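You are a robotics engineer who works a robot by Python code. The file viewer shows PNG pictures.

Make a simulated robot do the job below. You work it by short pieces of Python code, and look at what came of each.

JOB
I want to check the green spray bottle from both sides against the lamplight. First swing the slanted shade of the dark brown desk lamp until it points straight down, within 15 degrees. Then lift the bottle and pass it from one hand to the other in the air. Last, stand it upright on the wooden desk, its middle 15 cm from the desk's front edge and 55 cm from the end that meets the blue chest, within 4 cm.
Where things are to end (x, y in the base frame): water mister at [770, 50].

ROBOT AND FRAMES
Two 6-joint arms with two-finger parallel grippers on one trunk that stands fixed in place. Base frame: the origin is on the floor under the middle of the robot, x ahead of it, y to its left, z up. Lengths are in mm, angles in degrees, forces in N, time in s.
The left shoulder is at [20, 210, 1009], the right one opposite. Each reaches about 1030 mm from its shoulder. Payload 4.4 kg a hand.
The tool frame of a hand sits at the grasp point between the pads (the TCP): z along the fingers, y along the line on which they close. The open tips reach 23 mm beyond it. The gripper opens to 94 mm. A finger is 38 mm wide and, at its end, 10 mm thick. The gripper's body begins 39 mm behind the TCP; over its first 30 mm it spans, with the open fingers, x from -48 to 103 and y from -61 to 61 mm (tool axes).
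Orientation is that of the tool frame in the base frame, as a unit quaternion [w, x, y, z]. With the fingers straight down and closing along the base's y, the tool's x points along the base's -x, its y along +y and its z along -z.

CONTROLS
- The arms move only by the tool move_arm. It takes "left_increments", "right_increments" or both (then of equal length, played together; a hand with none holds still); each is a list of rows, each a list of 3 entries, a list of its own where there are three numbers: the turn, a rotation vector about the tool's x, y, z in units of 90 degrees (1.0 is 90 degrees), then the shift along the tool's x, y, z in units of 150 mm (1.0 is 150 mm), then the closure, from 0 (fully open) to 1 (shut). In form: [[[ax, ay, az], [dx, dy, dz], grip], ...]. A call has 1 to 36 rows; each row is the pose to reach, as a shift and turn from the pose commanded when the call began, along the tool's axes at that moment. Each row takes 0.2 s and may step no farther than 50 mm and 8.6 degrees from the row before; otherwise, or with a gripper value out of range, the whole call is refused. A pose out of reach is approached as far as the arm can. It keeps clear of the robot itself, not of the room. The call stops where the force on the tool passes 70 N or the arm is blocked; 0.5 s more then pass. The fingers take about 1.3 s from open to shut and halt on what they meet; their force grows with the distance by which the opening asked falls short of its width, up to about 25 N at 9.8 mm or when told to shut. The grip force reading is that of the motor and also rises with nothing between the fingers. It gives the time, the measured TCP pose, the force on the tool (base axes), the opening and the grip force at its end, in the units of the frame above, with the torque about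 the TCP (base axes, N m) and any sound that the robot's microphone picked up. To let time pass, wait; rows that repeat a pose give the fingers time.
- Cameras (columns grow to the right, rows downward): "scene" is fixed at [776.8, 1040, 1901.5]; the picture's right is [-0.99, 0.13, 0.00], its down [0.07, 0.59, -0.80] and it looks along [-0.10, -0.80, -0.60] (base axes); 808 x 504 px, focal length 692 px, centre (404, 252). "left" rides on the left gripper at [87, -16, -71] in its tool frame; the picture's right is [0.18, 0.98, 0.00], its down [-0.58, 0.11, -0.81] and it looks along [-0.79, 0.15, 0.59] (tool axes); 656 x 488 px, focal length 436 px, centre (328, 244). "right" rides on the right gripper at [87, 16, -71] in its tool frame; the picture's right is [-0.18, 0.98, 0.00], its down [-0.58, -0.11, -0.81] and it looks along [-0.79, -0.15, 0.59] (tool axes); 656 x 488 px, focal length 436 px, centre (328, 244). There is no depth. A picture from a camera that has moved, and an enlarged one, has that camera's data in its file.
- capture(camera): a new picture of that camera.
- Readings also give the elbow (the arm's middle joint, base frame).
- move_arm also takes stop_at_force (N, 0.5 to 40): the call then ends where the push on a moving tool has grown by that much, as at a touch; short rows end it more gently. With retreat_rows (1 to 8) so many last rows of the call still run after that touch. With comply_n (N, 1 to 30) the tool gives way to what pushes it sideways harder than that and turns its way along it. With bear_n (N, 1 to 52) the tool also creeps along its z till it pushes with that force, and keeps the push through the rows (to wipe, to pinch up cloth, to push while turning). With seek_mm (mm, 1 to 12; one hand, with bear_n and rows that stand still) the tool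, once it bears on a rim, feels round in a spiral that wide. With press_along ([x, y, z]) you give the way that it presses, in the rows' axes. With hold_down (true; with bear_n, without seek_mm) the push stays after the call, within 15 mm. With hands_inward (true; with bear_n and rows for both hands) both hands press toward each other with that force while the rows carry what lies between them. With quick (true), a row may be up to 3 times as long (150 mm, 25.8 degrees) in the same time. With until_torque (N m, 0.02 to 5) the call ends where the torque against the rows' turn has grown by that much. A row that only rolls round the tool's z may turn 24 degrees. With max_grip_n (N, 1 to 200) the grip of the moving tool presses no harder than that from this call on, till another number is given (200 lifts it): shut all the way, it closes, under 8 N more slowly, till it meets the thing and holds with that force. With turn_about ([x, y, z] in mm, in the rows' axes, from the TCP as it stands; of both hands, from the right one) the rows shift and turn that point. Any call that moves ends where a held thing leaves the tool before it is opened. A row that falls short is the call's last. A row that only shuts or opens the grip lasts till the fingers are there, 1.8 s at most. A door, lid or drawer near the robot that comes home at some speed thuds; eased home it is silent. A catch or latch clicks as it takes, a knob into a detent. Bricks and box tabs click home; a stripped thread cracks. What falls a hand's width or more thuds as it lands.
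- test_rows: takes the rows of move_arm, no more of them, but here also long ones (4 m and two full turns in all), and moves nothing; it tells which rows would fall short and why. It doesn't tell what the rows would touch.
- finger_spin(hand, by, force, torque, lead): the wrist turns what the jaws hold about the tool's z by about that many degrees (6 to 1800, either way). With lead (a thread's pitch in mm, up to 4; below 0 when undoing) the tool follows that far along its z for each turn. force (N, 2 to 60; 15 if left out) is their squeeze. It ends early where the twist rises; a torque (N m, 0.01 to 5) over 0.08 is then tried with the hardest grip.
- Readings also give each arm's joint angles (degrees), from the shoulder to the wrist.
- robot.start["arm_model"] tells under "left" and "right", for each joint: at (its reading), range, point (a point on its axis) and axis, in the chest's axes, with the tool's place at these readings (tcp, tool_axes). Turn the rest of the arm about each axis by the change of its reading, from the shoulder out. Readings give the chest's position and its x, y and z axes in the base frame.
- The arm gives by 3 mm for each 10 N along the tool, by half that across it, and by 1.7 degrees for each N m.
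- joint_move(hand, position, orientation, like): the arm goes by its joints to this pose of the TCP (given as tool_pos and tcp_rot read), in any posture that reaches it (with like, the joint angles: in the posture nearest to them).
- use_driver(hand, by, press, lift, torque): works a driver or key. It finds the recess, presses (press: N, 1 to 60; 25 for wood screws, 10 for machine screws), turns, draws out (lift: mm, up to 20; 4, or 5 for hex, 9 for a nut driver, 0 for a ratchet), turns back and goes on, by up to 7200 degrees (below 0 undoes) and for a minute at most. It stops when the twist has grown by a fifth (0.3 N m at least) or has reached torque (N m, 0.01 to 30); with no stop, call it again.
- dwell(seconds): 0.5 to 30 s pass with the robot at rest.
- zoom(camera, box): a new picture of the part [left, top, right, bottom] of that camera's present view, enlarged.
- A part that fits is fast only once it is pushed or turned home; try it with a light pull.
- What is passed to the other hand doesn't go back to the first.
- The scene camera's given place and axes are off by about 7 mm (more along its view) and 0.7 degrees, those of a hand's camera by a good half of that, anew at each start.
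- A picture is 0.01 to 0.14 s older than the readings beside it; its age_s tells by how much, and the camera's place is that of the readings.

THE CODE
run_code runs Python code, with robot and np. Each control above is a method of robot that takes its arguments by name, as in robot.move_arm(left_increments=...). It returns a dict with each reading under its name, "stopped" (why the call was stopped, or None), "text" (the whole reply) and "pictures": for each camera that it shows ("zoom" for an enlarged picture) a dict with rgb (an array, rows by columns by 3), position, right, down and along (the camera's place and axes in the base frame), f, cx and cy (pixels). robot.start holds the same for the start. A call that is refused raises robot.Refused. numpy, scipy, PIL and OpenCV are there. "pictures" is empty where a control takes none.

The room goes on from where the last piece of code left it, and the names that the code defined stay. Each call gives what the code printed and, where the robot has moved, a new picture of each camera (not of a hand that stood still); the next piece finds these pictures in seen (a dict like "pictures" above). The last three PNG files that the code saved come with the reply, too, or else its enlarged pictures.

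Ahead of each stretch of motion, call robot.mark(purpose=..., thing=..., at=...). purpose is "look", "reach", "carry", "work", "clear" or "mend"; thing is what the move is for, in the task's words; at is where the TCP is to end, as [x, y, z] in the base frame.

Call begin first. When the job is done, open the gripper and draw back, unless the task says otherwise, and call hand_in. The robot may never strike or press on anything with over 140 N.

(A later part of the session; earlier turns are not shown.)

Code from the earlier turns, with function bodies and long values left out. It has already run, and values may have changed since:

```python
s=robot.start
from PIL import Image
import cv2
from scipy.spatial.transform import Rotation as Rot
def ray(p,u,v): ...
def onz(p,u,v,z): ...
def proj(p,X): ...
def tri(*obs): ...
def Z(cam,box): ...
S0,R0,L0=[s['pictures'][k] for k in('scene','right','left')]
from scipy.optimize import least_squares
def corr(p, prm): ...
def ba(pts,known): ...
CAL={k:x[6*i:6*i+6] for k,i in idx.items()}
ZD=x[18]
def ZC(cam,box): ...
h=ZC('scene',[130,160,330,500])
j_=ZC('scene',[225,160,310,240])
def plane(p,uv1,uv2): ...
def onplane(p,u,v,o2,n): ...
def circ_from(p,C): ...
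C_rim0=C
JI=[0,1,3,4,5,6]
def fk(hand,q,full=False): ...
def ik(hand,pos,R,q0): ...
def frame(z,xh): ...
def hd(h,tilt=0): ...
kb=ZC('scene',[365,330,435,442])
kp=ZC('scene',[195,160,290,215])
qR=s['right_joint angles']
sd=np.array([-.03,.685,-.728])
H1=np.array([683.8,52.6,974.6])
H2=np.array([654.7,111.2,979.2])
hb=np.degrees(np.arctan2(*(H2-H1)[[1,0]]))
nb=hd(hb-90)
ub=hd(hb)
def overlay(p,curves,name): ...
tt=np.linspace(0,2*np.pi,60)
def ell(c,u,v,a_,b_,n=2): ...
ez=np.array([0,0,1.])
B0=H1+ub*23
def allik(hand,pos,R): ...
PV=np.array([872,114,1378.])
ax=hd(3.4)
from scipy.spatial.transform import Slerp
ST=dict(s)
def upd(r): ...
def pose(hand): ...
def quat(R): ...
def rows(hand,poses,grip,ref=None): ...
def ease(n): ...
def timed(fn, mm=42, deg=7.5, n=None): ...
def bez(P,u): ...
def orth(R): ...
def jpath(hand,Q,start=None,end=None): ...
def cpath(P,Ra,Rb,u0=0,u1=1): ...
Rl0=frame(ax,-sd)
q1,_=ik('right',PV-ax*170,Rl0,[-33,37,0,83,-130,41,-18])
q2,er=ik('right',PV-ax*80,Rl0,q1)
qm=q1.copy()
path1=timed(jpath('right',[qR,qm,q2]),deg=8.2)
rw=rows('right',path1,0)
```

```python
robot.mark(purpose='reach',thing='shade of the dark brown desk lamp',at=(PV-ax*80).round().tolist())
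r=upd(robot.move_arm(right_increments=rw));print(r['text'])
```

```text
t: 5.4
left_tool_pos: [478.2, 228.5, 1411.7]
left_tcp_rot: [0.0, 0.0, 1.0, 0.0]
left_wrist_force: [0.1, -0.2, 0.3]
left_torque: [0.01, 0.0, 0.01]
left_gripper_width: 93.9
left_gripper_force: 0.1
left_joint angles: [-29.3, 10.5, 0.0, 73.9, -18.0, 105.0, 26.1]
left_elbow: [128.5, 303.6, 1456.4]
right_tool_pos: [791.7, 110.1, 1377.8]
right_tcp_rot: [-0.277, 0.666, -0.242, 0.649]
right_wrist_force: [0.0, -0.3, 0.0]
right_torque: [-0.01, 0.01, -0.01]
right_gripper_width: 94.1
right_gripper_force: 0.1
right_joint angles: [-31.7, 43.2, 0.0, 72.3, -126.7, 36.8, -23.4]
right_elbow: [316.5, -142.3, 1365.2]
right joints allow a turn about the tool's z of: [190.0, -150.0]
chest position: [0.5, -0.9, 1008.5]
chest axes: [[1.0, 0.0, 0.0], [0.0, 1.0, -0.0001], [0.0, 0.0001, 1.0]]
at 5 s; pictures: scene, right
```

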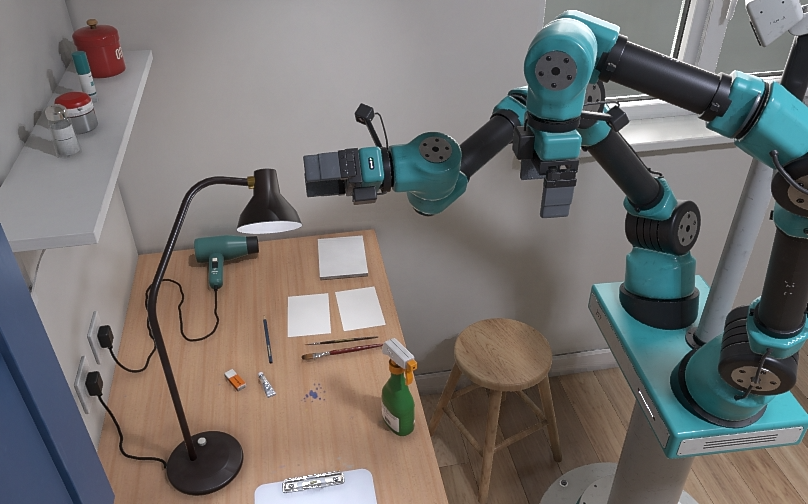

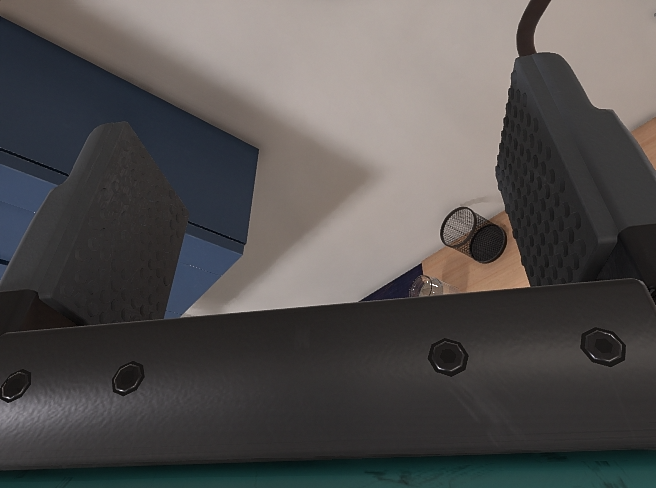

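```python
R1=corr(seen['right'],CAL['r'])
m1=ZC('right',[480,0,590,80]);m2=ZC('scene',[135,165,320,350])
print('pred pivot',proj(R1,PV))
for z in(800,1000,1100,1140,1180):print(z,proj(R1,[1086,127,z]),proj(m1,[1086,127,z]))
```

```text
pred pivot [328.83418978  44.64886399]
800 [690.21752796 212.05224371] [1253.50973201 1264.58612594]
1000 [613.85595645 139.5357047 ] [798.14320529 832.14865977]
1100 [562.41919937  90.6889415 ] [491.41068329 540.8610336 ]
1140 [538.34913909  67.83088043] [347.8738292  404.55168752]
1180 [511.82320459  42.64060572] [189.69187434 254.33466509]
at 5 s; pictures: 022_zoom.png, 023_zoom.png
```

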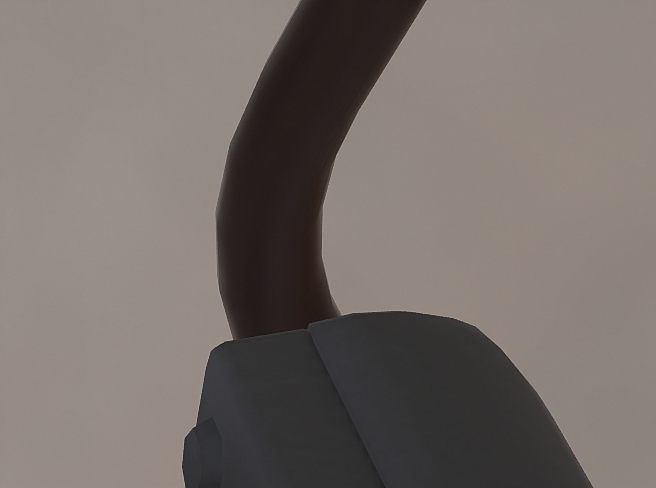

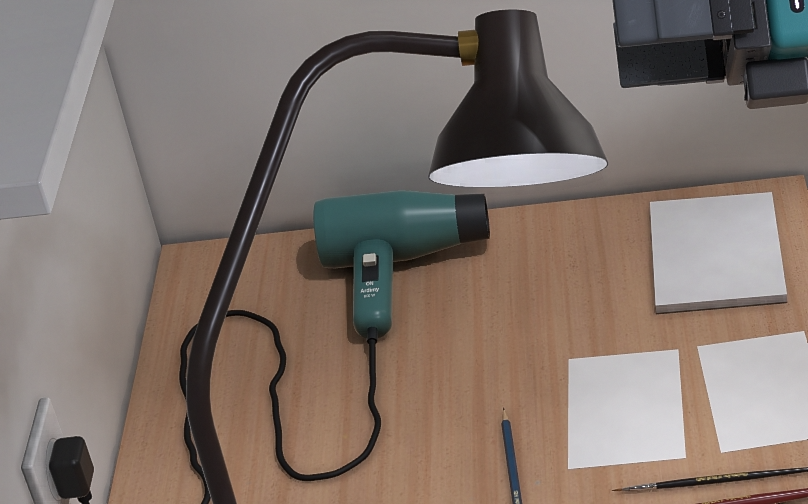

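```python
stemS=np.array([(221,500),(204,440),(197,400),(201,360),(215,312),(245,230),(283,120),(300,82),(322,60),(350,45),(380,41),(420,44),(458,47)],float)
def dense(P,n=20):return np.concatenate([np.linspace(a_,b_,n,endpoint=False) for a_,b_ in zip(P,P[1:])])
DS=dense(stemS)
for uv in[(282,315),(270,240),(283,155),(315,80),(363,0)]:
    best=min(((tri((m1,*uv),(m2,*w)),tuple(w)) for w in DS),key=lambda t:t[0][1][0]);X=best[0][0]
    print(uv,best,np.degrees(np.arctan2(127-X[1],1086-X[0])).round(1))
for th in(20,30,35,40,45,50,55):
    n=hd(th+90);o=np.array([1086,127,0.])
    P=np.array([onplane(m2,*w,o,n) for w in stemS])
    print(th,'pivot',onplane(j_,392,135,o,n).round(),[(round(-(p-o)@hd(th)),round(p[2])) for p in P[2:]])
    print('   ',proj(m1,P[2:6]).round().tolist())
```

```text
(282, 315) ((array([1081.6,  123.4, 1164.5]), [0.1, 0.1]), (np.float64(198.6), np.float64(384.0))) 39.3
(270, 240) ((array([1078.5,  117.2, 1178. ]), [0.2, 0.2]), (np.float64(201.0), np.float64(360.0))) 52.6
(283, 155) ((array([1072.1,  107.7, 1192. ]), [0.1, 0.1]), (np.float64(209.4), np.float64(331.2))) 54.2
(315, 80) ((array([1067.2,   98.2, 1201.5]), [0.3, 0.3]), (np.float64(216.5), np.float64(307.9))) 56.9
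(363, 0) ((array([1062.7,   88.1, 1208.9]), [0.3, 0.3]), (np.float64(224.0), np.float64(287.4))) 59.1
20 pivot [ 878.   51. 1342.] [(2, 1155), (10, 1183), (25, 1214), (53, 1264), (87, 1330), (101, 1351), (115, 1361), (132, 1366), (149, 1365), (171, 1357), (192, 1349)]
    [[298.0, 355.0], [213.0, 264.0], [127.0, 162.0], [-29.0, -35.0]]
30 pivot [ 882.    9. 1319.] [(2, 1154), (10, 1181), (26, 1211), (54, 1258), (90, 1320), (105, 1341), (120, 1350), (138, 1353), (156, 1349), (180, 1339), (203, 1329)]
    [[301.0, 354.0], [229.0, 258.0], [168.0, 145.0], [69.0, -78.0]]
35 pivot [ 885.  -14. 1306.] [(2, 1154), (11, 1181), (26, 1209), (56, 1255), (93, 1315), (108, 1335), (124, 1343), (143, 1346), (161, 1341), (187, 1329), (211, 1317)]
    [[302.0, 353.0], [237.0, 255.0], [190.0, 137.0], [121.0, -101.0]]
40 pivot [ 887.  -40. 1291.] [(2, 1154), (11, 1180), (27, 1207), (58, 1251), (97, 1310), (112, 1329), (129, 1337), (149, 1338), (169, 1332), (196, 1319), (222, 1305)]
    [[304.0, 353.0], [246.0, 251.0], [213.0, 128.0], [177.0, -126.0]]
45 pivot [ 890.  -69. 1275.] [(2, 1154), (12, 1179), (28, 1205), (60, 1247), (101, 1304), (118, 1322), (136, 1329), (157, 1330), (179, 1322), (208, 1307), (236, 1292)]
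    [[305.0, 352.0], [255.0, 248.0], [238.0, 118.0], [238.0, -153.0]]
50 pivot [ 894. -102. 1256.] [(2, 1154), (12, 1178), (30, 1203), (64, 1243), (108, 1298), (125, 1315), (145, 1321), (168, 1320), (191, 1311), (223, 1294), (254, 1276)]
    [[307.0, 352.0], [266.0, 244.0], [265.0, 107.0], [307.0, -183.0]]
55 pivot [ 898. -142. 1233.] [(2, 1154), (13, 1177), (32, 1201), (68, 1239), (115, 1290), (135, 1307), (156, 1311), (181, 1309), (207, 1298), (242, 1278), (277, 1258)]
    [[309.0, 351.0], [277.0, 240.0], [295.0, 95.0], [384.0, -217.0]]
at 5 s; pictures: none, as the robot has not moved
```

```python
from scipy.ndimage import map_coordinates,gaussian_filter1d
def thick(p,uv,tan,half=60):
    im=p['rgb'].astype(float).mean(2);t=np.array(tan,float);t/=np.linalg.norm(t);n=np.array([-t[1],t[0]])
    S=np.arange(-half,half,.1);pr=0
    for k in range(-8,9):
        P=np.array(uv)+k*t+S[:,None]*n;pr=pr+map_coordinates(im,[P[:,1]-.5,P[:,0]-.5],order=1,mode='nearest')
    gd=gaussian_filter1d(pr,8,order=1)
    i0=np.argmin(np.where(S<-12,gd,0));i1=np.argmax(np.where(S>12,gd,0))
    A=np.array(uv)+S[i0]*n;B=np.array(uv)+S[i1]*n
    return np.arccos(ray(p,*A)[1]@ray(p,*B)[1]),(A+B)/2
def conv(p,q,uv):o,dd=ray(p,*uv);return proj(q,o+dd*1000)
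t1=ZC('scene',[130,320,220,404]);t2=ZC('scene',[130,215,220,299]);t3=ZC('scene',[170,160,304,244])
res_=[]
for p,src,A,B in[(t1,h,(256,340),(250,319)),(t1,h,(240,283),(234,262)),(t2,m2,(220,298),(225,285)),(t2,m2,(232,265),(238,249)),(t2,m2,(252,210),(258,192)),(t3,m2,(266,170),(272,152)),(t3,m2,(279,131),(283,120)),(t3,m2,(293,97),(298,86)),(t3,m2,(311,70),(318,63)),(t3,m2,(338,51),(348,46)),(t3,m2,(385,41),(395,41)),(t3,m2,(420,44),(440,45.5)),(t3,m2,(445,46),(458,47))]:
    uv=conv(src,p,A);an,cc=thick(p,uv,conv(src,p,B)-uv,45);res_.append((an,ray(p,*cc)))
Dm=[an*np.linalg.norm(o+dd*(127-o[1])/dd[1]-o) for an,(o,dd) in res_[:2]];print(Dm)
for an,(o,dd) in res_:print(round(an*1000,2),(o+dd*np.mean(Dm)/an).round())
o,dp_=ray(j_,392,135);sol=circ_from(j_,C_rim0)[1];R0c=corr(R0,CAL['r']);L0c=corr(L0,CAL['l'])
for yy in(110,80,60,40,20,0,-20,-40,-60):
    pv=o+dp_*(yy-o[1])/dp_[1]
    k=np.linalg.lstsq(np.c_[sol[1],-sol[0]],pv-o,rcond=None)[0];rc=o+sol[1]*k[0];rr=k[0]*sol[2]*1.015
    E=np.array(ell(rc,np.array([1,0,0.]),np.cross(sol[0],[1,0,0]),rr,rr))
    u0=proj(R0c,E);u1=proj(R1,E);u2=proj(L0c,E)
    print(pv.round(),k[1].round(),rr.round(),'R0 top',u0[u0[:,1].argmin()].round(),'L0 top',u2[u2[:,1].argmin()].round(),'R1 low',u1[u1[:,1].argmax()].round())
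```

```text
[np.float64(13.534876767904946), np.float64(13.566626856040232)]
10.11 [1085.  126.  971.]
10.65 [1085.  128. 1068.]
11.06 [1069.   81. 1196.]
11.06 [1061.   68. 1211.]
10.97 [1049.   38. 1231.]
10.97 [1039.   23. 1249.]
10.92 [1030.    4. 1265.]
10.88 [1021.  -12. 1280.]
10.87 [1009.  -24. 1291.]
10.76 [ 994.  -42. 1293.]
10.78 [ 965.  -46. 1296.]
10.78 [ 944.  -48. 1291.]
10.79 [ 928.  -47. 1289.]
[ 872.  110. 1376.] 71.0 48.0 R0 top [785. 336.] L0 top [168. 344.] R1 low [359. 265.]
[ 875.   80. 1359.] 74.0 50.0 R0 top [737. 320.] L0 top [144. 326.] R1 low [441. 249.]
[ 877.   60. 1347.] 75.0 51.0 R0 top [707. 310.] L0 top [128. 314.] R1 low [500. 238.]
[ 879.   40. 1336.] 77.0 52.0 R0 top [684. 301.] L0 top [113. 302.] R1 low [564. 225.]
[ 881.   20. 1325.] 78.0 53.0 R0 top [657. 292.] L0 top [ 98. 291.] R1 low [616. 211.]
[ 883.    0. 1313.] 80.0 54.0 R0 top [630. 284.] L0 top [ 83. 280.] R1 low [689. 196.]
[ 885.  -20. 1302.] 81.0 55.0 R0 top [606. 276.] L0 top [ 69. 269.] R1 low [769. 180.]
[ 887.  -40. 1291.] 83.0 56.0 R0 top [582. 268.] L0 top [ 55. 258.] R1 low [857. 163.]
[ 890.  -60. 1279.] 84.0 57.0 R0 top [564. 261.] L0 top [ 41. 248.] R1 low [952. 143.]
at 5 s; pictures: 024_zoom.png, 025_zoom.png, 026_zoom.png
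```

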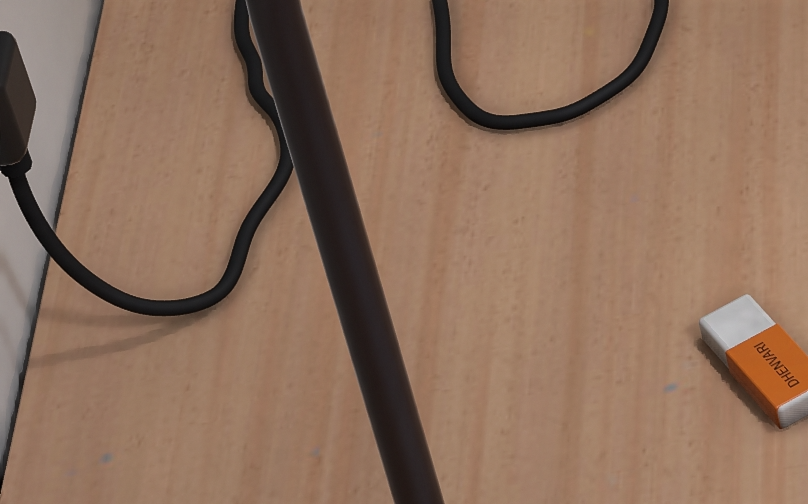

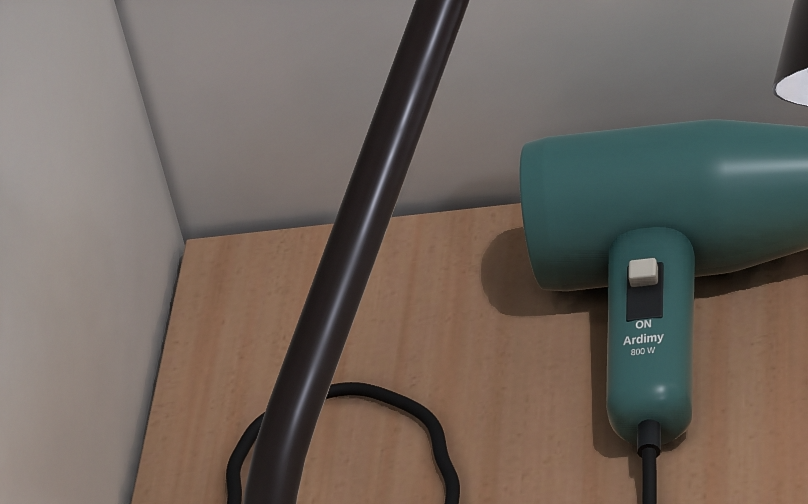

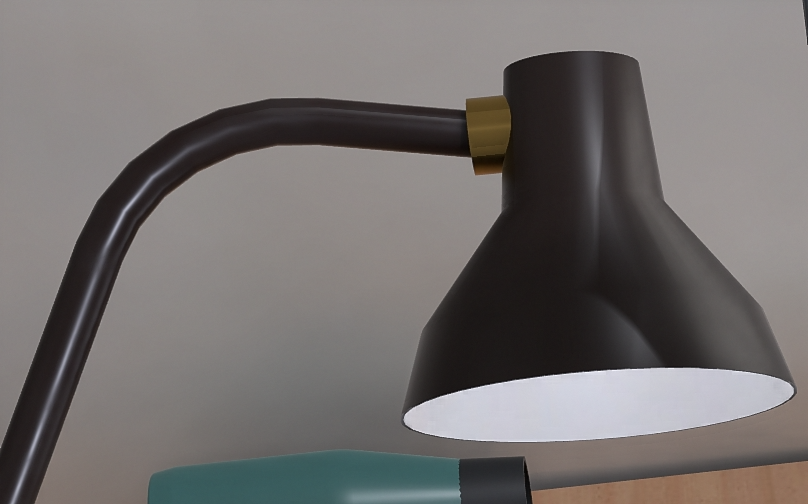

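```python
PV=np.array([888,-47,1287.]);ax=hd(2);sd=sol[0];Rl0=frame(ax,-sd)
p0,Rn=pose('right');tgt=PV-ax*85
pth=timed(cpath([p0,[790,-45,1290],tgt],Rn,Rl0))
robot.mark(purpose='reach',thing='shade of the dark brown desk lamp',at=tgt.round().tolist())
r=upd(robot.move_arm(right_increments=rows('right',pth,0)));print(r['text'])
```

```text
t: 7.1
left_tool_pos: [478.3, 228.2, 1411.7]
left_tcp_rot: [0.0, 0.0, 1.0, 0.0]
left_wrist_force: [0.7, 0.4, -1.1]
left_torque: [-0.01, 0.0, -0.03]
left_gripper_width: 93.9
left_gripper_force: 0.0
left_joint angles: [-29.3, 10.5, 0.0, 73.9, -18.0, 105.0, 26.1]
left_elbow: [128.5, 303.6, 1456.4]
right_tool_pos: [803.1, -51.2, 1285.7]
right_tcp_rot: [-0.275, 0.66, -0.249, 0.653]
right_wrist_force: [-0.6, -0.3, 0.0]
right_torque: [0.01, -0.04, 0.03]
right_gripper_width: 94.1
right_gripper_force: 0.1
right_joint angles: [-15.5, 35.1, 0.0, 89.2, -157.1, 36.0, 4.7]
right_elbow: [309.3, -257.2, 1376.1]
right joints allow a turn about the tool's z of: [160.0, -170.0]
chest position: [0.5, -1.1, 1008.5]
chest axes: [[1.0, 0.0001, -0.0001], [-0.0001, 1.0, 0.0001], [0.0001, -0.0001, 1.0]]
at 7 s; pictures: scene, right
```

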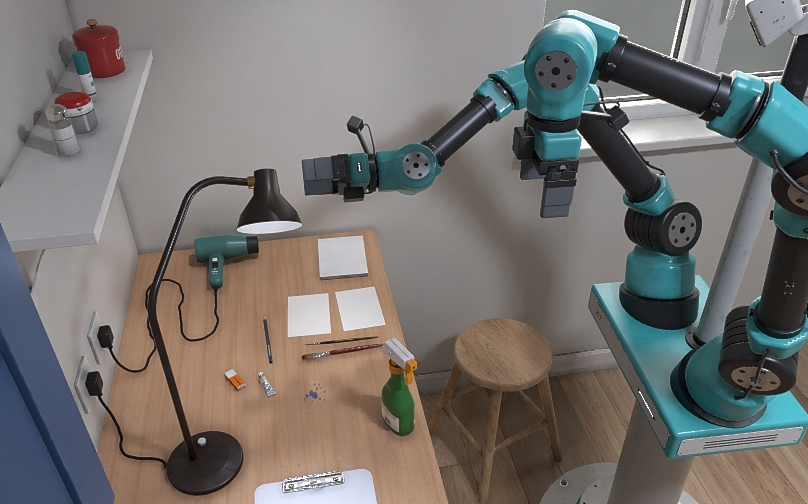

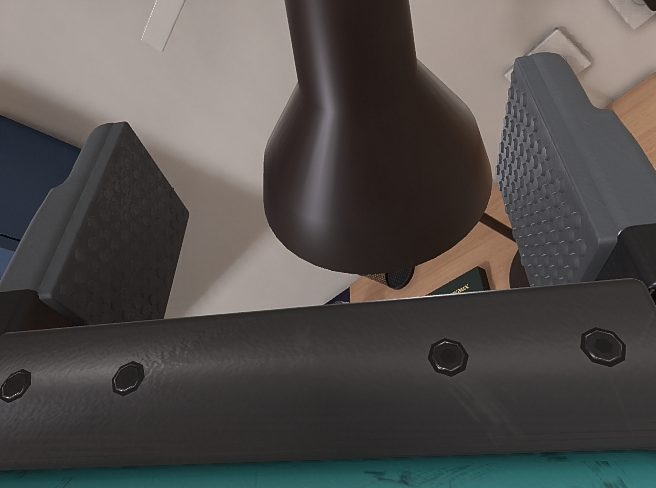

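```python
R2=corr(seen['right'],CAL['r'])
gz=ZC('scene',[230,120,380,240])
pT,RT=pose('right')
def box(p,R,xs,ys,zs):
    c_=lambda x_,y_,z_:p+R@[x_,y_,z_]
    return [[c_(xs[0],y_,zs[0]),c_(xs[0],y_,zs[1]),c_(xs[1],y_,zs[1]),c_(xs[1],y_,zs[0])] for y_ in ys]
sil={'neck':[(j_,316,85),(j_,315,205),(j_,459,70),(j_,482,200),(R2,285,3),(R2,297,75),(R2,409,3),(R2,416,55)],
     'cone':[(j_,305,235),(j_,240,332),(j_,495,222),(j_,578,312),(R2,294,91),(R2,274,127),(R2,425,66),(R2,457,95)],
     'skirt':[(j_,228,355),(j_,213,420),(j_,592,332),(j_,617,392)]}
rim=[(j_,260,459),(j_,340,464.5),(j_,450,459),(j_,560,440),(j_,620,418),(j_,209,440),(j_,300,399),(j_,450,385),(j_,560,388),(R2,268,222),(R2,290,250),(R2,330,270),(R2,370,274),(R2,420,264),(R2,460,241),(R2,485,212)]
top=[(j_,335,62),(j_,370,55),(j_,410,53),(j_,440,56)]
def model(x):
    dd=np.array([x[3],np.sin(x[4]),-np.cos(x[4])]);dd/=np.linalg.norm(dd);return x[:3],dd
def cone_res(p,u,v,P,dd,sa,ra,sb,rb):
    o,w=ray(p,u,v);t0=(P-o)@w;T=t0+np.linspace(-150,150,1201);X=o+T[:,None]*w-P;S=X@dd
    return (np.linalg.norm(X-S[:,None]*dd,axis=1)-(ra+(rb-ra)*(S-sa)/(sb-sa))).min()
def circ_res(p,u,v,Cc,dd,r_):
    o,w=ray(p,u,v);e1=np.cross(dd,[1,0,0]);e1/=np.linalg.norm(e1);e2=np.cross(dd,e1);A=np.linspace(0,2*np.pi,3000)
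    X=Cc+r_*(np.cos(A)[:,None]*e1+np.sin(A)[:,None]*e2)-o;D=X-(X@w)[:,None]*w;k=np.linalg.norm(D,axis=1).argmin()
    tn=-np.sin(A[k])*e1+np.cos(A[k])*e2;nn=np.cross(tn,w);return D[k]@nn/np.linalg.norm(nn)
def fres(x):
    P,dd=model(x);r0,s1,r1,s2,r2,s3,r3=x[5:]
    return np.array([cone_res(*o,P,dd,0,r0,s1,r1) for o in sil['neck']]+[cone_res(*o,P,dd,s1,r1,s2,r2) for o in sil['cone']]+[cone_res(*o,P,dd,s2,r2,s3,r3) for o in sil['skirt']]+[circ_res(*o,P+dd*s3,dd,r3) for o in rim]+[circ_res(*o,P,dd,r0) for o in top])
fs=least_squares(fres,np.r_[PV-sd*19,-.02,.755,19,40,23,72,48,102,57],diff_step=1e-4,x_scale=[1,1,1,.01,.01]+[1]*7)
print(fs.x.round(2),np.degrees(fs.x[4]),fs.fun.round(1))
Ptop,sd=model(fs.x);prof=[(0,fs.x[5])]+list(zip(fs.x[6::2],fs.x[7::2]))
e1=np.cross(sd,[1,0,0]);e1/=np.linalg.norm(e1);e2=np.cross(sd,e1)
cur=[ell(Ptop+sd*s_,e1,e2,r_,r_) for s_,r_ in prof]+box(pT,RT,(-19,19),(-47,47),(-30,23))
for uv in[(445,158),(458,265),(499,153),(496,263)]:
    X=onplane(kp,*uv,Ptop,e1);print('brass',X.round(1),((X-Ptop)@sd).round(1),((X-Ptop)@e2).round(1))
overlay(R2,cur,'o2.png');overlay(gz,cur,'o3.png')
print('top in tool',RT.T@(Ptop-pT),RT.T@sd)
```

```text
[ 8.89460e+02 -6.91100e+01  1.29471e+03 -1.00000e-02  7.70000e-01
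  1.99100e+01  4.01400e+01  2.33500e+01  7.58500e+01  4.96600e+01
  1.01760e+02  5.56900e+01] 43.85599570731724 [-0.3 -0.4  0.2  0.3  0.5  0.5 -0.5 -0.2 -1.8 -1.9 -1.  -0.7  0.9  1.5
  1.2  1.8 -0.9  0.3  0.5  1.8  0.4  0.6  0.6  0.4  2.   0.8  0.3 -0.2
 -0.1 -1.   0.7  1.4  1.8  1.8  1.2 -0.5 -0.1 -0.1  0.   0.2]
brass [ 920.6  -64.3 1289.7] 6.6 -31.2
brass [ 919.3  -48.3 1273. ] 29.6 -30.3
brass [ 909.4  -64.5 1289.9] 6.4 -20.1
brass [ 911.5  -48.2 1272.9] 29.9 -22.5
top in tool [20.82852738  9.40967166 85.65974814] [-0.99993618 -0.00605447  0.00953802]
at 7 s; pictures: o2.png, o3.png
```

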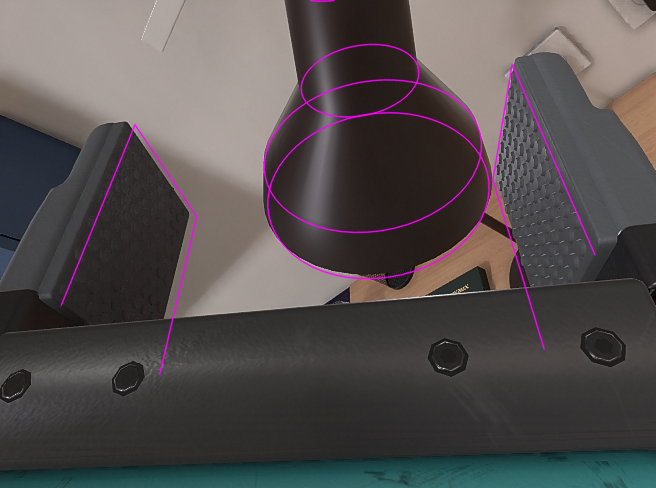

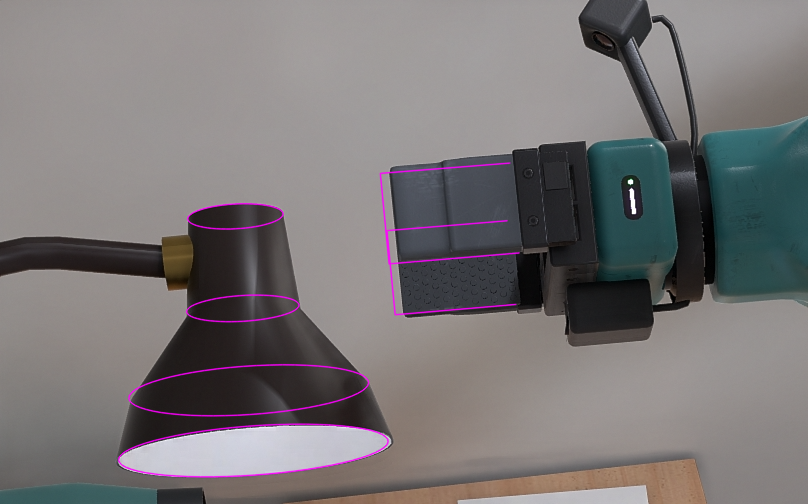

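```python
PV=Ptop+sd*18;ax=hd(1.5);Rl0=frame(ax,-sd);G=PV-sd*2-ax*4
print(PV,G,ik('right',G,Rl0,ST['right_joint angles']))
p0,Rn=pose('right')
pth=timed(cpath([p0,G-ax*55,G],Rn,Rl0),mm=22)
rw=rows('right',pth,np.linspace(.05,.25,len(pth)))
print(len(pth),robot.test_rows(right_increments=rw)['text'])
```

```text
[ 889.21726016  -56.64064144 1281.7299052 ] [ 885.2455815   -58.13091987 1283.17194115] (array([ -13.6429586 ,   44.77799957,    0.        ,   71.0851081 ,
       -153.12750033,   27.95573405,   -0.18922995]), 3.683942576405877e-05)
6 every row is in reach
at 7 s; pictures: scene
```

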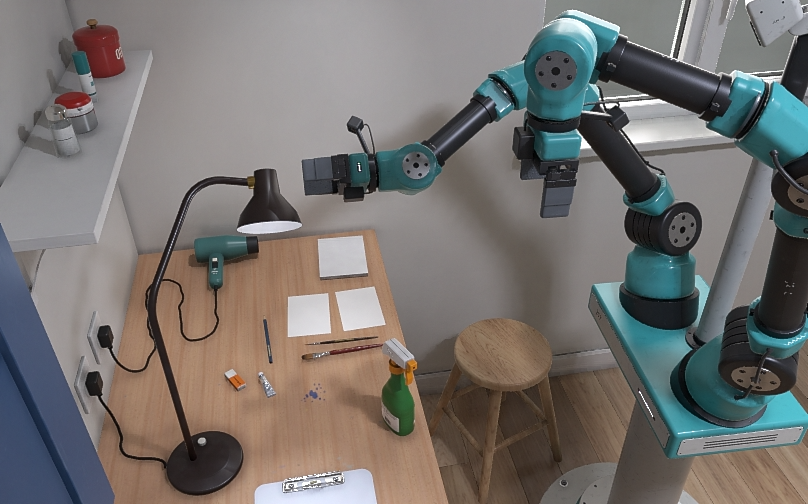

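```python
robot.mark(purpose='reach',thing='shade of the dark brown desk lamp',at=G.round().tolist())
r=upd(robot.move_arm(right_increments=rw))
def show(r,hands=('left','right')):
    print('stopped',r['stopped'],'t',r['t'])
    for l in r['text'].splitlines():
        if l.startswith(hands) or not l.startswith(('left','right','chest','t:')):print(l)
show(r,('right',))
```

```text
stopped None t 8.7
right_tool_pos: [886.4, -58.4, 1284.0]
right_tcp_rot: [-0.27, 0.659, -0.254, 0.654]
right_wrist_force: [0.7, -0.4, 1.0]
right_torque: [-0.01, 0.0, 0.01]
right_gripper_width: 70.9
right_gripper_force: 0.0
right_joint angles: [-13.7, 45.0, 0.0, 70.7, -153.0, 27.8, -0.7]
right_elbow: [367.1, -232.3, 1321.3]
right joints allow a turn about the tool's z of: [170.0, -170.0]
at 9 s; pictures: scene, right
```

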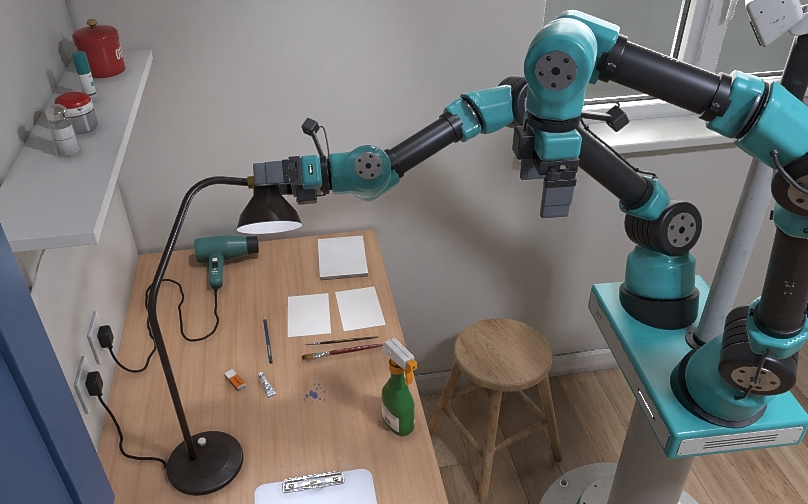

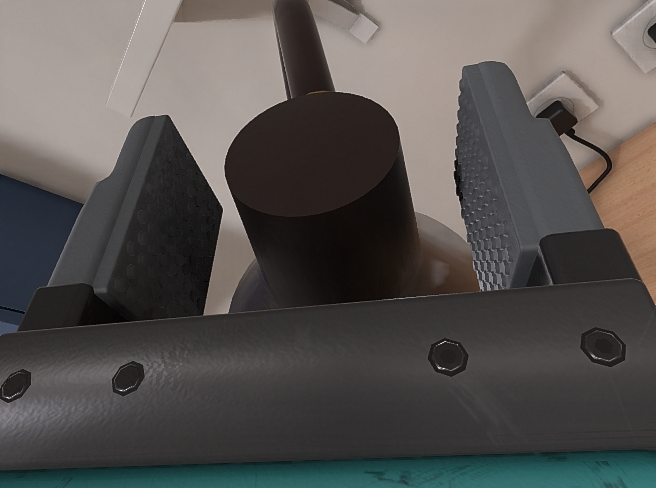

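```python
R3=corr(seen['right'],CAL['r']);pT,RT=pose('right')
cap=np.array([(224,168),(232,143),(255,118),(290,99),(330,92),(365,97),(390,113),(399,138),(390,168),(362,196),(325,212),(290,217),(255,210),(232,192)],float)
for Rc in(R3,seen['right']):
  for n,cd,k in circ_from(Rc,cap):
    Cc=Rc['position']+cd*19.9/k;print((RT.T@n).round(3),(RT.T@(Cc-pT)).round(1))
  Q=np.array([RT.T@(onplane(Rc,*uv,pT+RT[:,0]*19,RT[:,0])-pT) for uv in[(166,116),(101,290),(464,68),(519,250)]]);print(Q.round(1))
cur=[ell(Ptop+sd*s_,e1,e2,r_,r_) for s_,r_ in prof]+box(pT,RT,(-19,19),(-35.5,35.5),(-30,23))
overlay(R3,cur,'o2.png')
```

```text
[ 1.    -0.008  0.001] [16.3 -1.8  6.8]
[-0.141  0.221 -0.965] [13.3 -1.2  4.2]
[[ 19.  -39.   23.2]
 [ 19.  -39.9 -27.4]
 [ 19.   34.4  22.8]
 [ 19.   34.  -27.9]]
[ 1.    -0.007  0.   ] [21.8  0.   5.2]
[-0.143  0.22  -0.965] [18.8  0.6  2.7]
[[ 19.  -42.   30.1]
 [ 19.  -43.1 -25.2]
 [ 19.   38.   29.3]
 [ 19.   37.5 -25.9]]
at 9 s; pictures: o2.png
```

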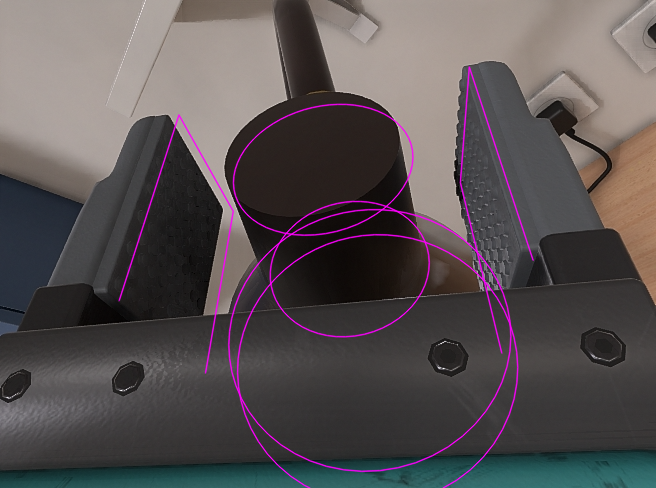

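```python
base0=ZC('scene',[150,420,260,500])
robot.mark(purpose='work',thing='shade of the dark brown desk lamp',at=pT.round().tolist())
r=upd(robot.move_arm(right_increments=[[[0,0,0],[0,0,0],1.0]],max_grip_n=20));show(r,('right',))
```

```text
stopped None t 10.7
right_tool_pos: [886.4, -58.6, 1284.1]
right_tcp_rot: [-0.269, 0.66, -0.255, 0.654]
right_wrist_force: [0.2, -1.4, -2.0]
right_mean force: [-0.19, -0.23, -0.23]
right_torque: [-0.07, 0.1, -0.07]
right_gripper_width: 43.6
right_gripper_force: 19.8
right_joint angles: [-13.7, 44.9, 0.0, 70.7, -152.9, 27.8, -0.8]
right_elbow: [369.3, -232.2, 1320.1]
right joints allow a turn about the tool's z of: [170.0, -170.0]
at 11 s; pictures: scene, right, 034_zoom.png
```

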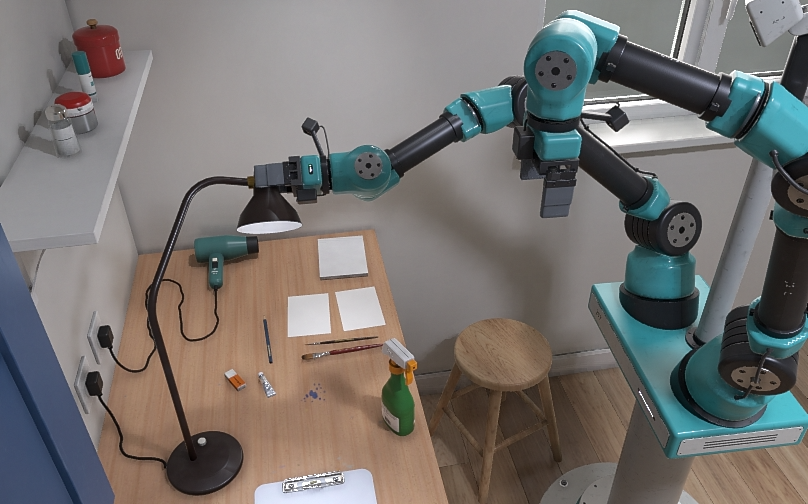

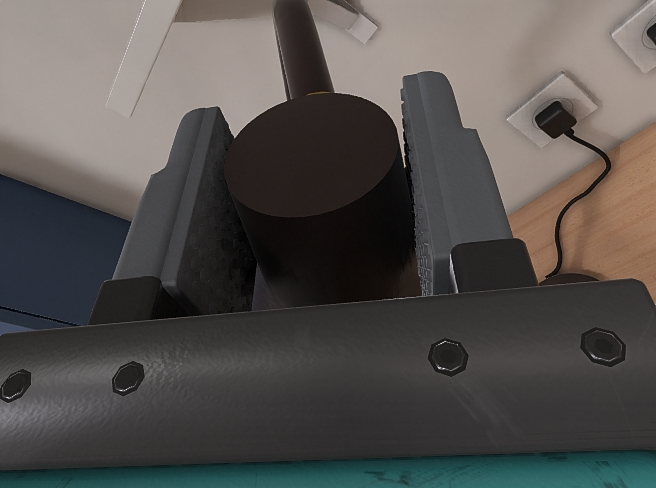

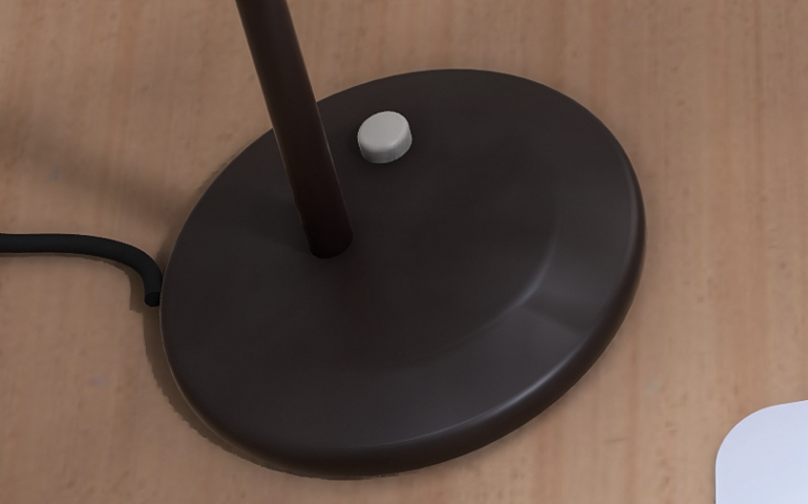

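```python
rw=[[[0,0,-a_/90],[0,0,0],1.0] for a_ in(2,5,9,13,16)]
r=upd(robot.move_arm(right_increments=rw,turn_about=[-1.5,0,0],until_torque=0.9));show(r,('right',))
base1=ZC('scene',[150,420,260,500])
```

```text
stopped None t 12.1
right_tool_pos: [886.8, -58.6, 1284.5]
right_tcp_rot: [-0.184, 0.686, -0.163, 0.685]
right_wrist_force: [-0.3, -0.4, -0.8]
right_torque: [0.14, -0.12, 0.26]
right_gripper_width: 43.6
right_gripper_force: 19.7
right_joint angles: [-13.6, 45.0, 0.0, 70.5, -153.8, 27.7, -15.3]
right_elbow: [370.5, -235.1, 1322.5]
right joints allow a turn about the tool's z of: [190.0, -150.0]
at 12 s; pictures: scene, right, 038_zoom.png
```

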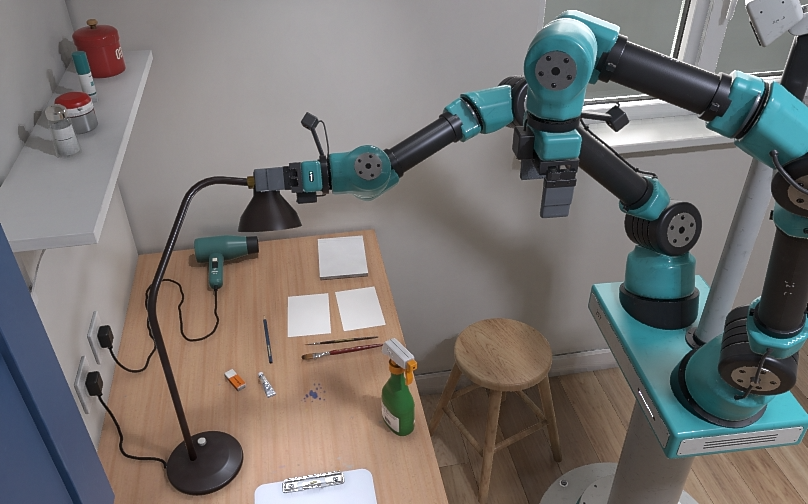

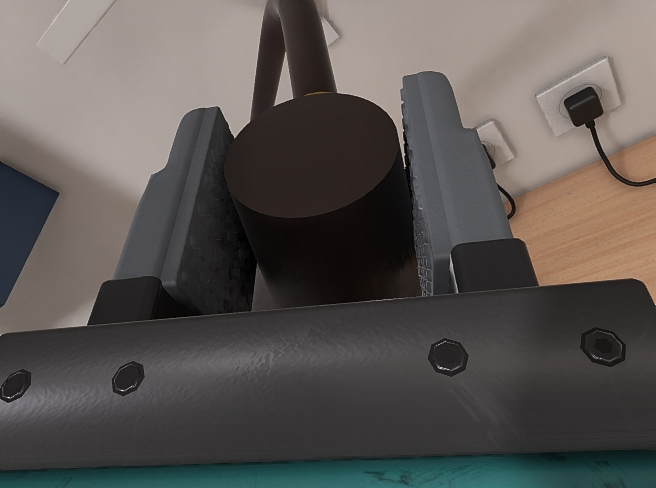

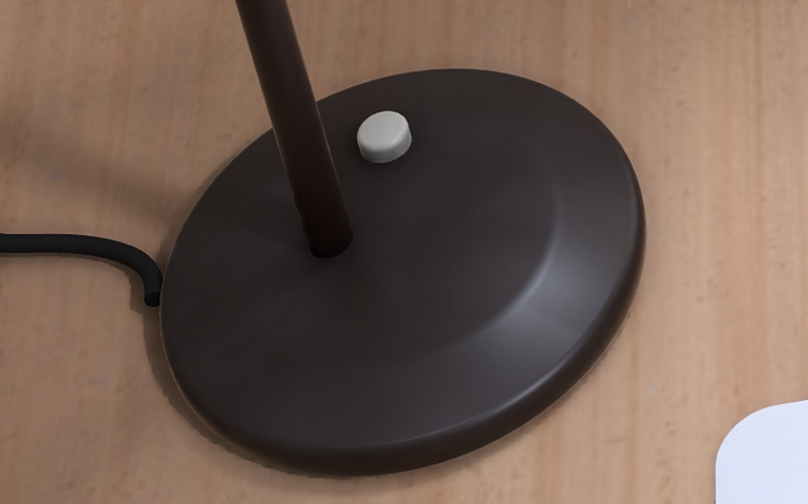

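```python
pT,RT=pose('right');rem=np.degrees(np.arctan2(-RT[1,0],RT[2,0]));print(rem,RT[:,2])
axt=RT.T@hd(3,0.7)
rw=[[(-axt*(rem+.5)*e_/90).tolist(),[0,0,0],1.0] for e_ in ease(8)]
r=upd(robot.move_arm(right_increments=rw,turn_about=[-1.5,0,5],until_torque=0.9));show(r,('right',))
base1=ZC('scene',[150,420,260,500]);sh1=ZC('scene',[215,150,335,250])
```

```text
28.399518751534952 [0.99955811 0.02913083 0.00591455]
stopped None t 14.0
right_tool_pos: [887.0, -57.5, 1283.8]
right_tcp_rot: [-0.008, 0.702, 0.017, 0.711]
right_wrist_force: [-0.8, -0.8, -1.0]
right_torque: [0.25, 0.02, 0.04]
right_gripper_width: 43.6
right_gripper_force: 19.4
right_joint angles: [-13.5, 45.1, 0.0, 70.2, -155.0, 27.5, -43.3]
right_elbow: [369.8, -233.8, 1320.0]
right joints allow a turn about the tool's z of: [210.0, -130.0]
at 14 s; pictures: scene, right, 041_zoom.png, 042_zoom.png
```

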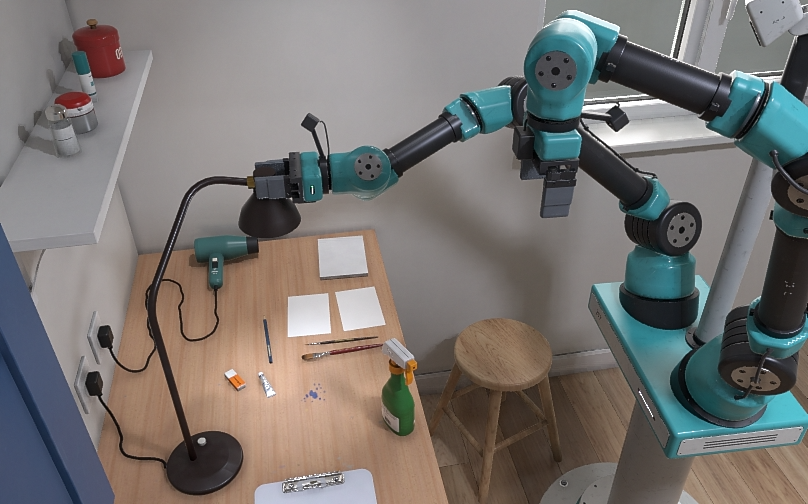

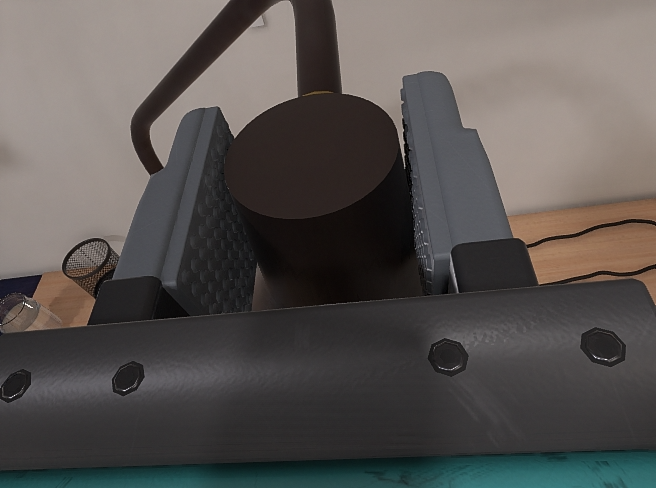

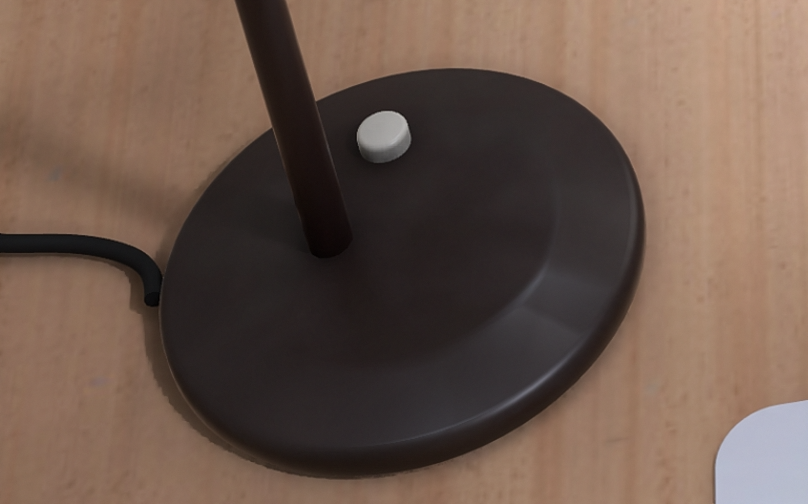

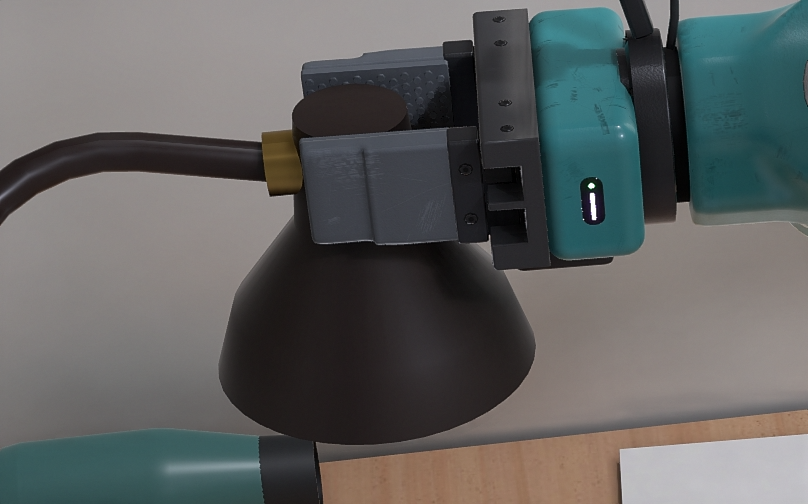

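```python
cap2=np.array([(225,168),(233,144),(256,119),(290,100),(330,93),(365,98),(390,114),(399,138),(390,169),(362,198),(325,214),(290,219),(255,212),(233,194)],float)
print([o[0].round(3) for o in circ_from(corr(seen['right'],CAL['r']),cap2)])
HO=np.array([690,60,ZD+100]);PL=np.array([769,46,ZD]);HG=62;TILT=10
for hH in(70,76,82,90):
    Rh=frame(hd(hH,TILT),ez)
    for nm,pos in(('wait',HO+ez*HG-hd(hH,TILT)*125),('ho',HO+ez*HG-hd(hH)*13),('pl',PL+ez*HG-hd(hH)*13),('away',PL+ez*(HG+60)-hd(hH)*150)):
        print(hH,nm,[(q[JI].tolist(),fk('right',q,True)[2][3].round().tolist()) for q in allik('right',pos,Rh)])
```

```text
[array([-0.024,  0.032,  0.999]), array([-0.954, -0.265, -0.139])]
70 wait [([1.0, 46.0, 119.0, -77.0, -57.0, -171.0], [385.0, -317.0, 1284.0]), ([2.0, 48.0, 96.0, 88.0, 55.0, 34.0], [395.0, -319.0, 1270.0])]
70 ho [([-9.0, 55.0, 109.0, -68.0, -54.0, -171.0], [421.0, -230.0, 1251.0]), ([-6.0, 56.0, 87.0, 94.0, 51.0, 35.0], [428.0, -247.0, 1237.0])]
70 pl [([-3.0, 69.0, 90.0, -77.0, -54.0, -165.0], [471.0, -232.0, 1139.0]), ([-2.0, 71.0, 66.0, 86.0, 53.0, 43.0], [475.0, -234.0, 1121.0])]
70 away [([7.0, 56.0, 104.0, -86.0, -58.0, -164.0], [427.0, -335.0, 1206.0]), ([6.0, 58.0, 80.0, 81.0, 59.0, 41.0], [436.0, -324.0, 1194.0])]
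76 wait [([3.0, 48.0, 113.0, -88.0, -58.0, -164.0], [394.0, -325.0, 1268.0]), ([2.0, 50.0, 90.0, 80.0, 59.0, 41.0], [404.0, -315.0, 1257.0])]
76 ho [([-7.0, 56.0, 107.0, -78.0, -55.0, -165.0], [427.0, -241.0, 1240.0]), ([-6.0, 57.0, 83.0, 86.0, 54.0, 41.0], [432.0, -244.0, 1231.0])]
76 pl [([-1.0, 70.0, 86.0, -87.0, -56.0, -158.0], [473.0, -244.0, 1126.0]), ([-2.0, 72.0, 62.0, 79.0, 58.0, 48.0], [477.0, -231.0, 1114.0])]
76 away [([8.0, 58.0, 97.0, -97.0, -61.0, -156.0], [434.0, -337.0, 1189.0]), ([6.0, 60.0, 73.0, 74.0, 64.0, 48.0], [443.0, -319.0, 1180.0])]
82 wait [([4.0, 50.0, 107.0, -98.0, -61.0, -157.0], [404.0, -327.0, 1253.0]), ([2.0, 52.0, 85.0, 73.0, 64.0, 47.0], [413.0, -310.0, 1244.0])]
82 ho [([-5.0, 57.0, 103.0, -88.0, -57.0, -160.0], [433.0, -251.0, 1228.0]), ([-6.0, 59.0, 80.0, 79.0, 58.0, 46.0], [440.0, -239.0, 1217.0])]
82 pl [([-0.0, 72.0, 81.0, -97.0, -60.0, -152.0], [477.0, -246.0, 1108.0]), ([-2.0, 74.0, 57.0, 73.0, 63.0, 53.0], [480.0, -225.0, 1099.0])]
82 away [([9.0, 61.0, 89.0, -106.0, -65.0, -149.0], [444.0, -338.0, 1165.0]), ([6.0, 63.0, 66.0, 68.0, 69.0, 53.0], [453.0, -313.0, 1159.0])]
90 wait [([5.0, 53.0, 98.0, -110.0, -66.0, -149.0], [417.0, -327.0, 1231.0]), ([1.0, 55.0, 76.0, 66.0, 71.0, 53.0], [426.0, -297.0, 1227.0])]
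90 ho [([-4.0, 59.0, 97.0, -100.0, -61.0, -153.0], [441.0, -253.0, 1212.0]), ([-7.0, 61.0, 74.0, 72.0, 65.0, 51.0], [446.0, -226.0, 1206.0])]
90 pl [([1.0, 75.0, 74.0, -108.0, -65.0, -145.0], [482.0, -245.0, 1083.0]), ([-3.0, 77.0, 49.0, 66.0, 71.0, 58.0], [484.0, -209.0, 1079.0])]
90 away [([10.0, 66.0, 76.0, -117.0, -73.0, -140.0], [457.0, -334.0, 1126.0]), ([5.0, 68.0, 53.0, 62.0, 79.0, 60.0], [467.0, -293.0, 1124.0])]
at 14 s; pictures: none, as the robot has not moved
```

```python
pT,RT=pose('right')
robot.mark(purpose='clear',thing='shade of the dark brown desk lamp',at=(pT-RT[:,2]*105).round().tolist())
rw=[[[0,0,0],[0,0,0],0.25]]+[[[0,0,0],[0,0,-105*e_/150],max(0,.25-.4*e_)] for e_ in ease(5)]
r=upd(robot.move_arm(right_increments=rw));show(r,('right',))
hH=82;Rh=frame(hd(hH,TILT),ez);WAIT=HO+ez*HG-hd(hH,TILT)*125
qW,er=ik('right',WAIT,Rh,[4,50,0,107,-98,-61,-157]);print(qW.round(1),er,WAIT)
pathW=timed(jpath('right',[ST['right_joint angles'],qW]),deg=8)
for p,R in pathW:print(p.round(),R[:,2].round(2),R[:,0].round(2))
print(robot.test_rows(right_increments=rows('right',pathW,0))['text'])
sh2=ZC('scene',[215,150,335,250])
```

```text
stopped None t 16.5
right_tool_pos: [783.1, -60.5, 1283.5]
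right_tcp_rot: [-0.005, 0.702, 0.02, 0.712]
right_wrist_force: [-0.3, 0.2, 0.1]
right_torque: [0.01, -0.02, 0.0]
right_gripper_width: 93.7
right_gripper_force: 0.1
right_joint angles: [-15.2, 32.6, 0.0, 93.6, -158.6, 38.2, -38.4]
right_elbow: [298.0, -264.7, 1384.5]
right joints allow a turn about the tool's z of: [210.0, -130.0]
[   4.3   49.9    0.   107.4  -98.3  -60.9 -157. ] 3.8971042805894643e-07 [672.8676564  -61.90295896 938.30330401]
[ 785.  -61. 1272.] [ 1.    0.04 -0.03] [0.02 0.04 1.  ]
[ 788.  -62. 1256.] [ 1.    0.05 -0.08] [0.08 0.08 0.99]
[ 791.  -64. 1236.] [ 0.99  0.07 -0.15] [0.14 0.12 0.98]
[ 792.  -65. 1212.] [ 0.97  0.09 -0.23] [0.21 0.17 0.96]
[ 793.  -66. 1186.] [ 0.94  0.11 -0.31] [0.28 0.22 0.93]
[ 791.  -67. 1156.] [ 0.9   0.15 -0.4 ] [0.35 0.28 0.89]
[ 788.  -67. 1126.] [ 0.85  0.19 -0.49] [0.41 0.34 0.85]
[ 781.  -66. 1095.] [ 0.78  0.24 -0.57] [0.46 0.4  0.79]
[ 772.  -64. 1064.] [ 0.7   0.31 -0.64] [0.48 0.46 0.75]
[ 761.  -62. 1035.] [ 0.61  0.38 -0.69] [0.48 0.51 0.71]
[ 748.  -59. 1010.] [ 0.52  0.46 -0.72] [0.47 0.56 0.69]
[734. -55. 988.] [ 0.42  0.55 -0.72] [0.43 0.58 0.69]
[721. -52. 970.] [ 0.33  0.63 -0.7 ] [0.38 0.59 0.72]
[708. -50. 957.] [ 0.26  0.72 -0.65] [0.33 0.57 0.76]
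[698. -49. 949.] [ 0.2   0.79 -0.58] [0.27 0.52 0.81]
[689. -49. 943.] [ 0.16  0.85 -0.5 ] [0.22 0.46 0.86]
[683. -50. 940.] [ 0.14  0.9  -0.42] [0.17 0.39 0.9 ]
[679. -53. 939.] [ 0.13  0.93 -0.34] [0.12 0.32 0.94]
[676. -56. 938.] [ 0.13  0.95 -0.27] [0.08 0.26 0.96]
[674. -59. 938.] [ 0.13  0.97 -0.21] [0.05 0.21 0.98]
[673. -62. 938.] [ 0.14  0.98 -0.17] [0.02 0.17 0.98]
every row is in reach
at 17 s; pictures: scene, right, 046_zoom.png
```

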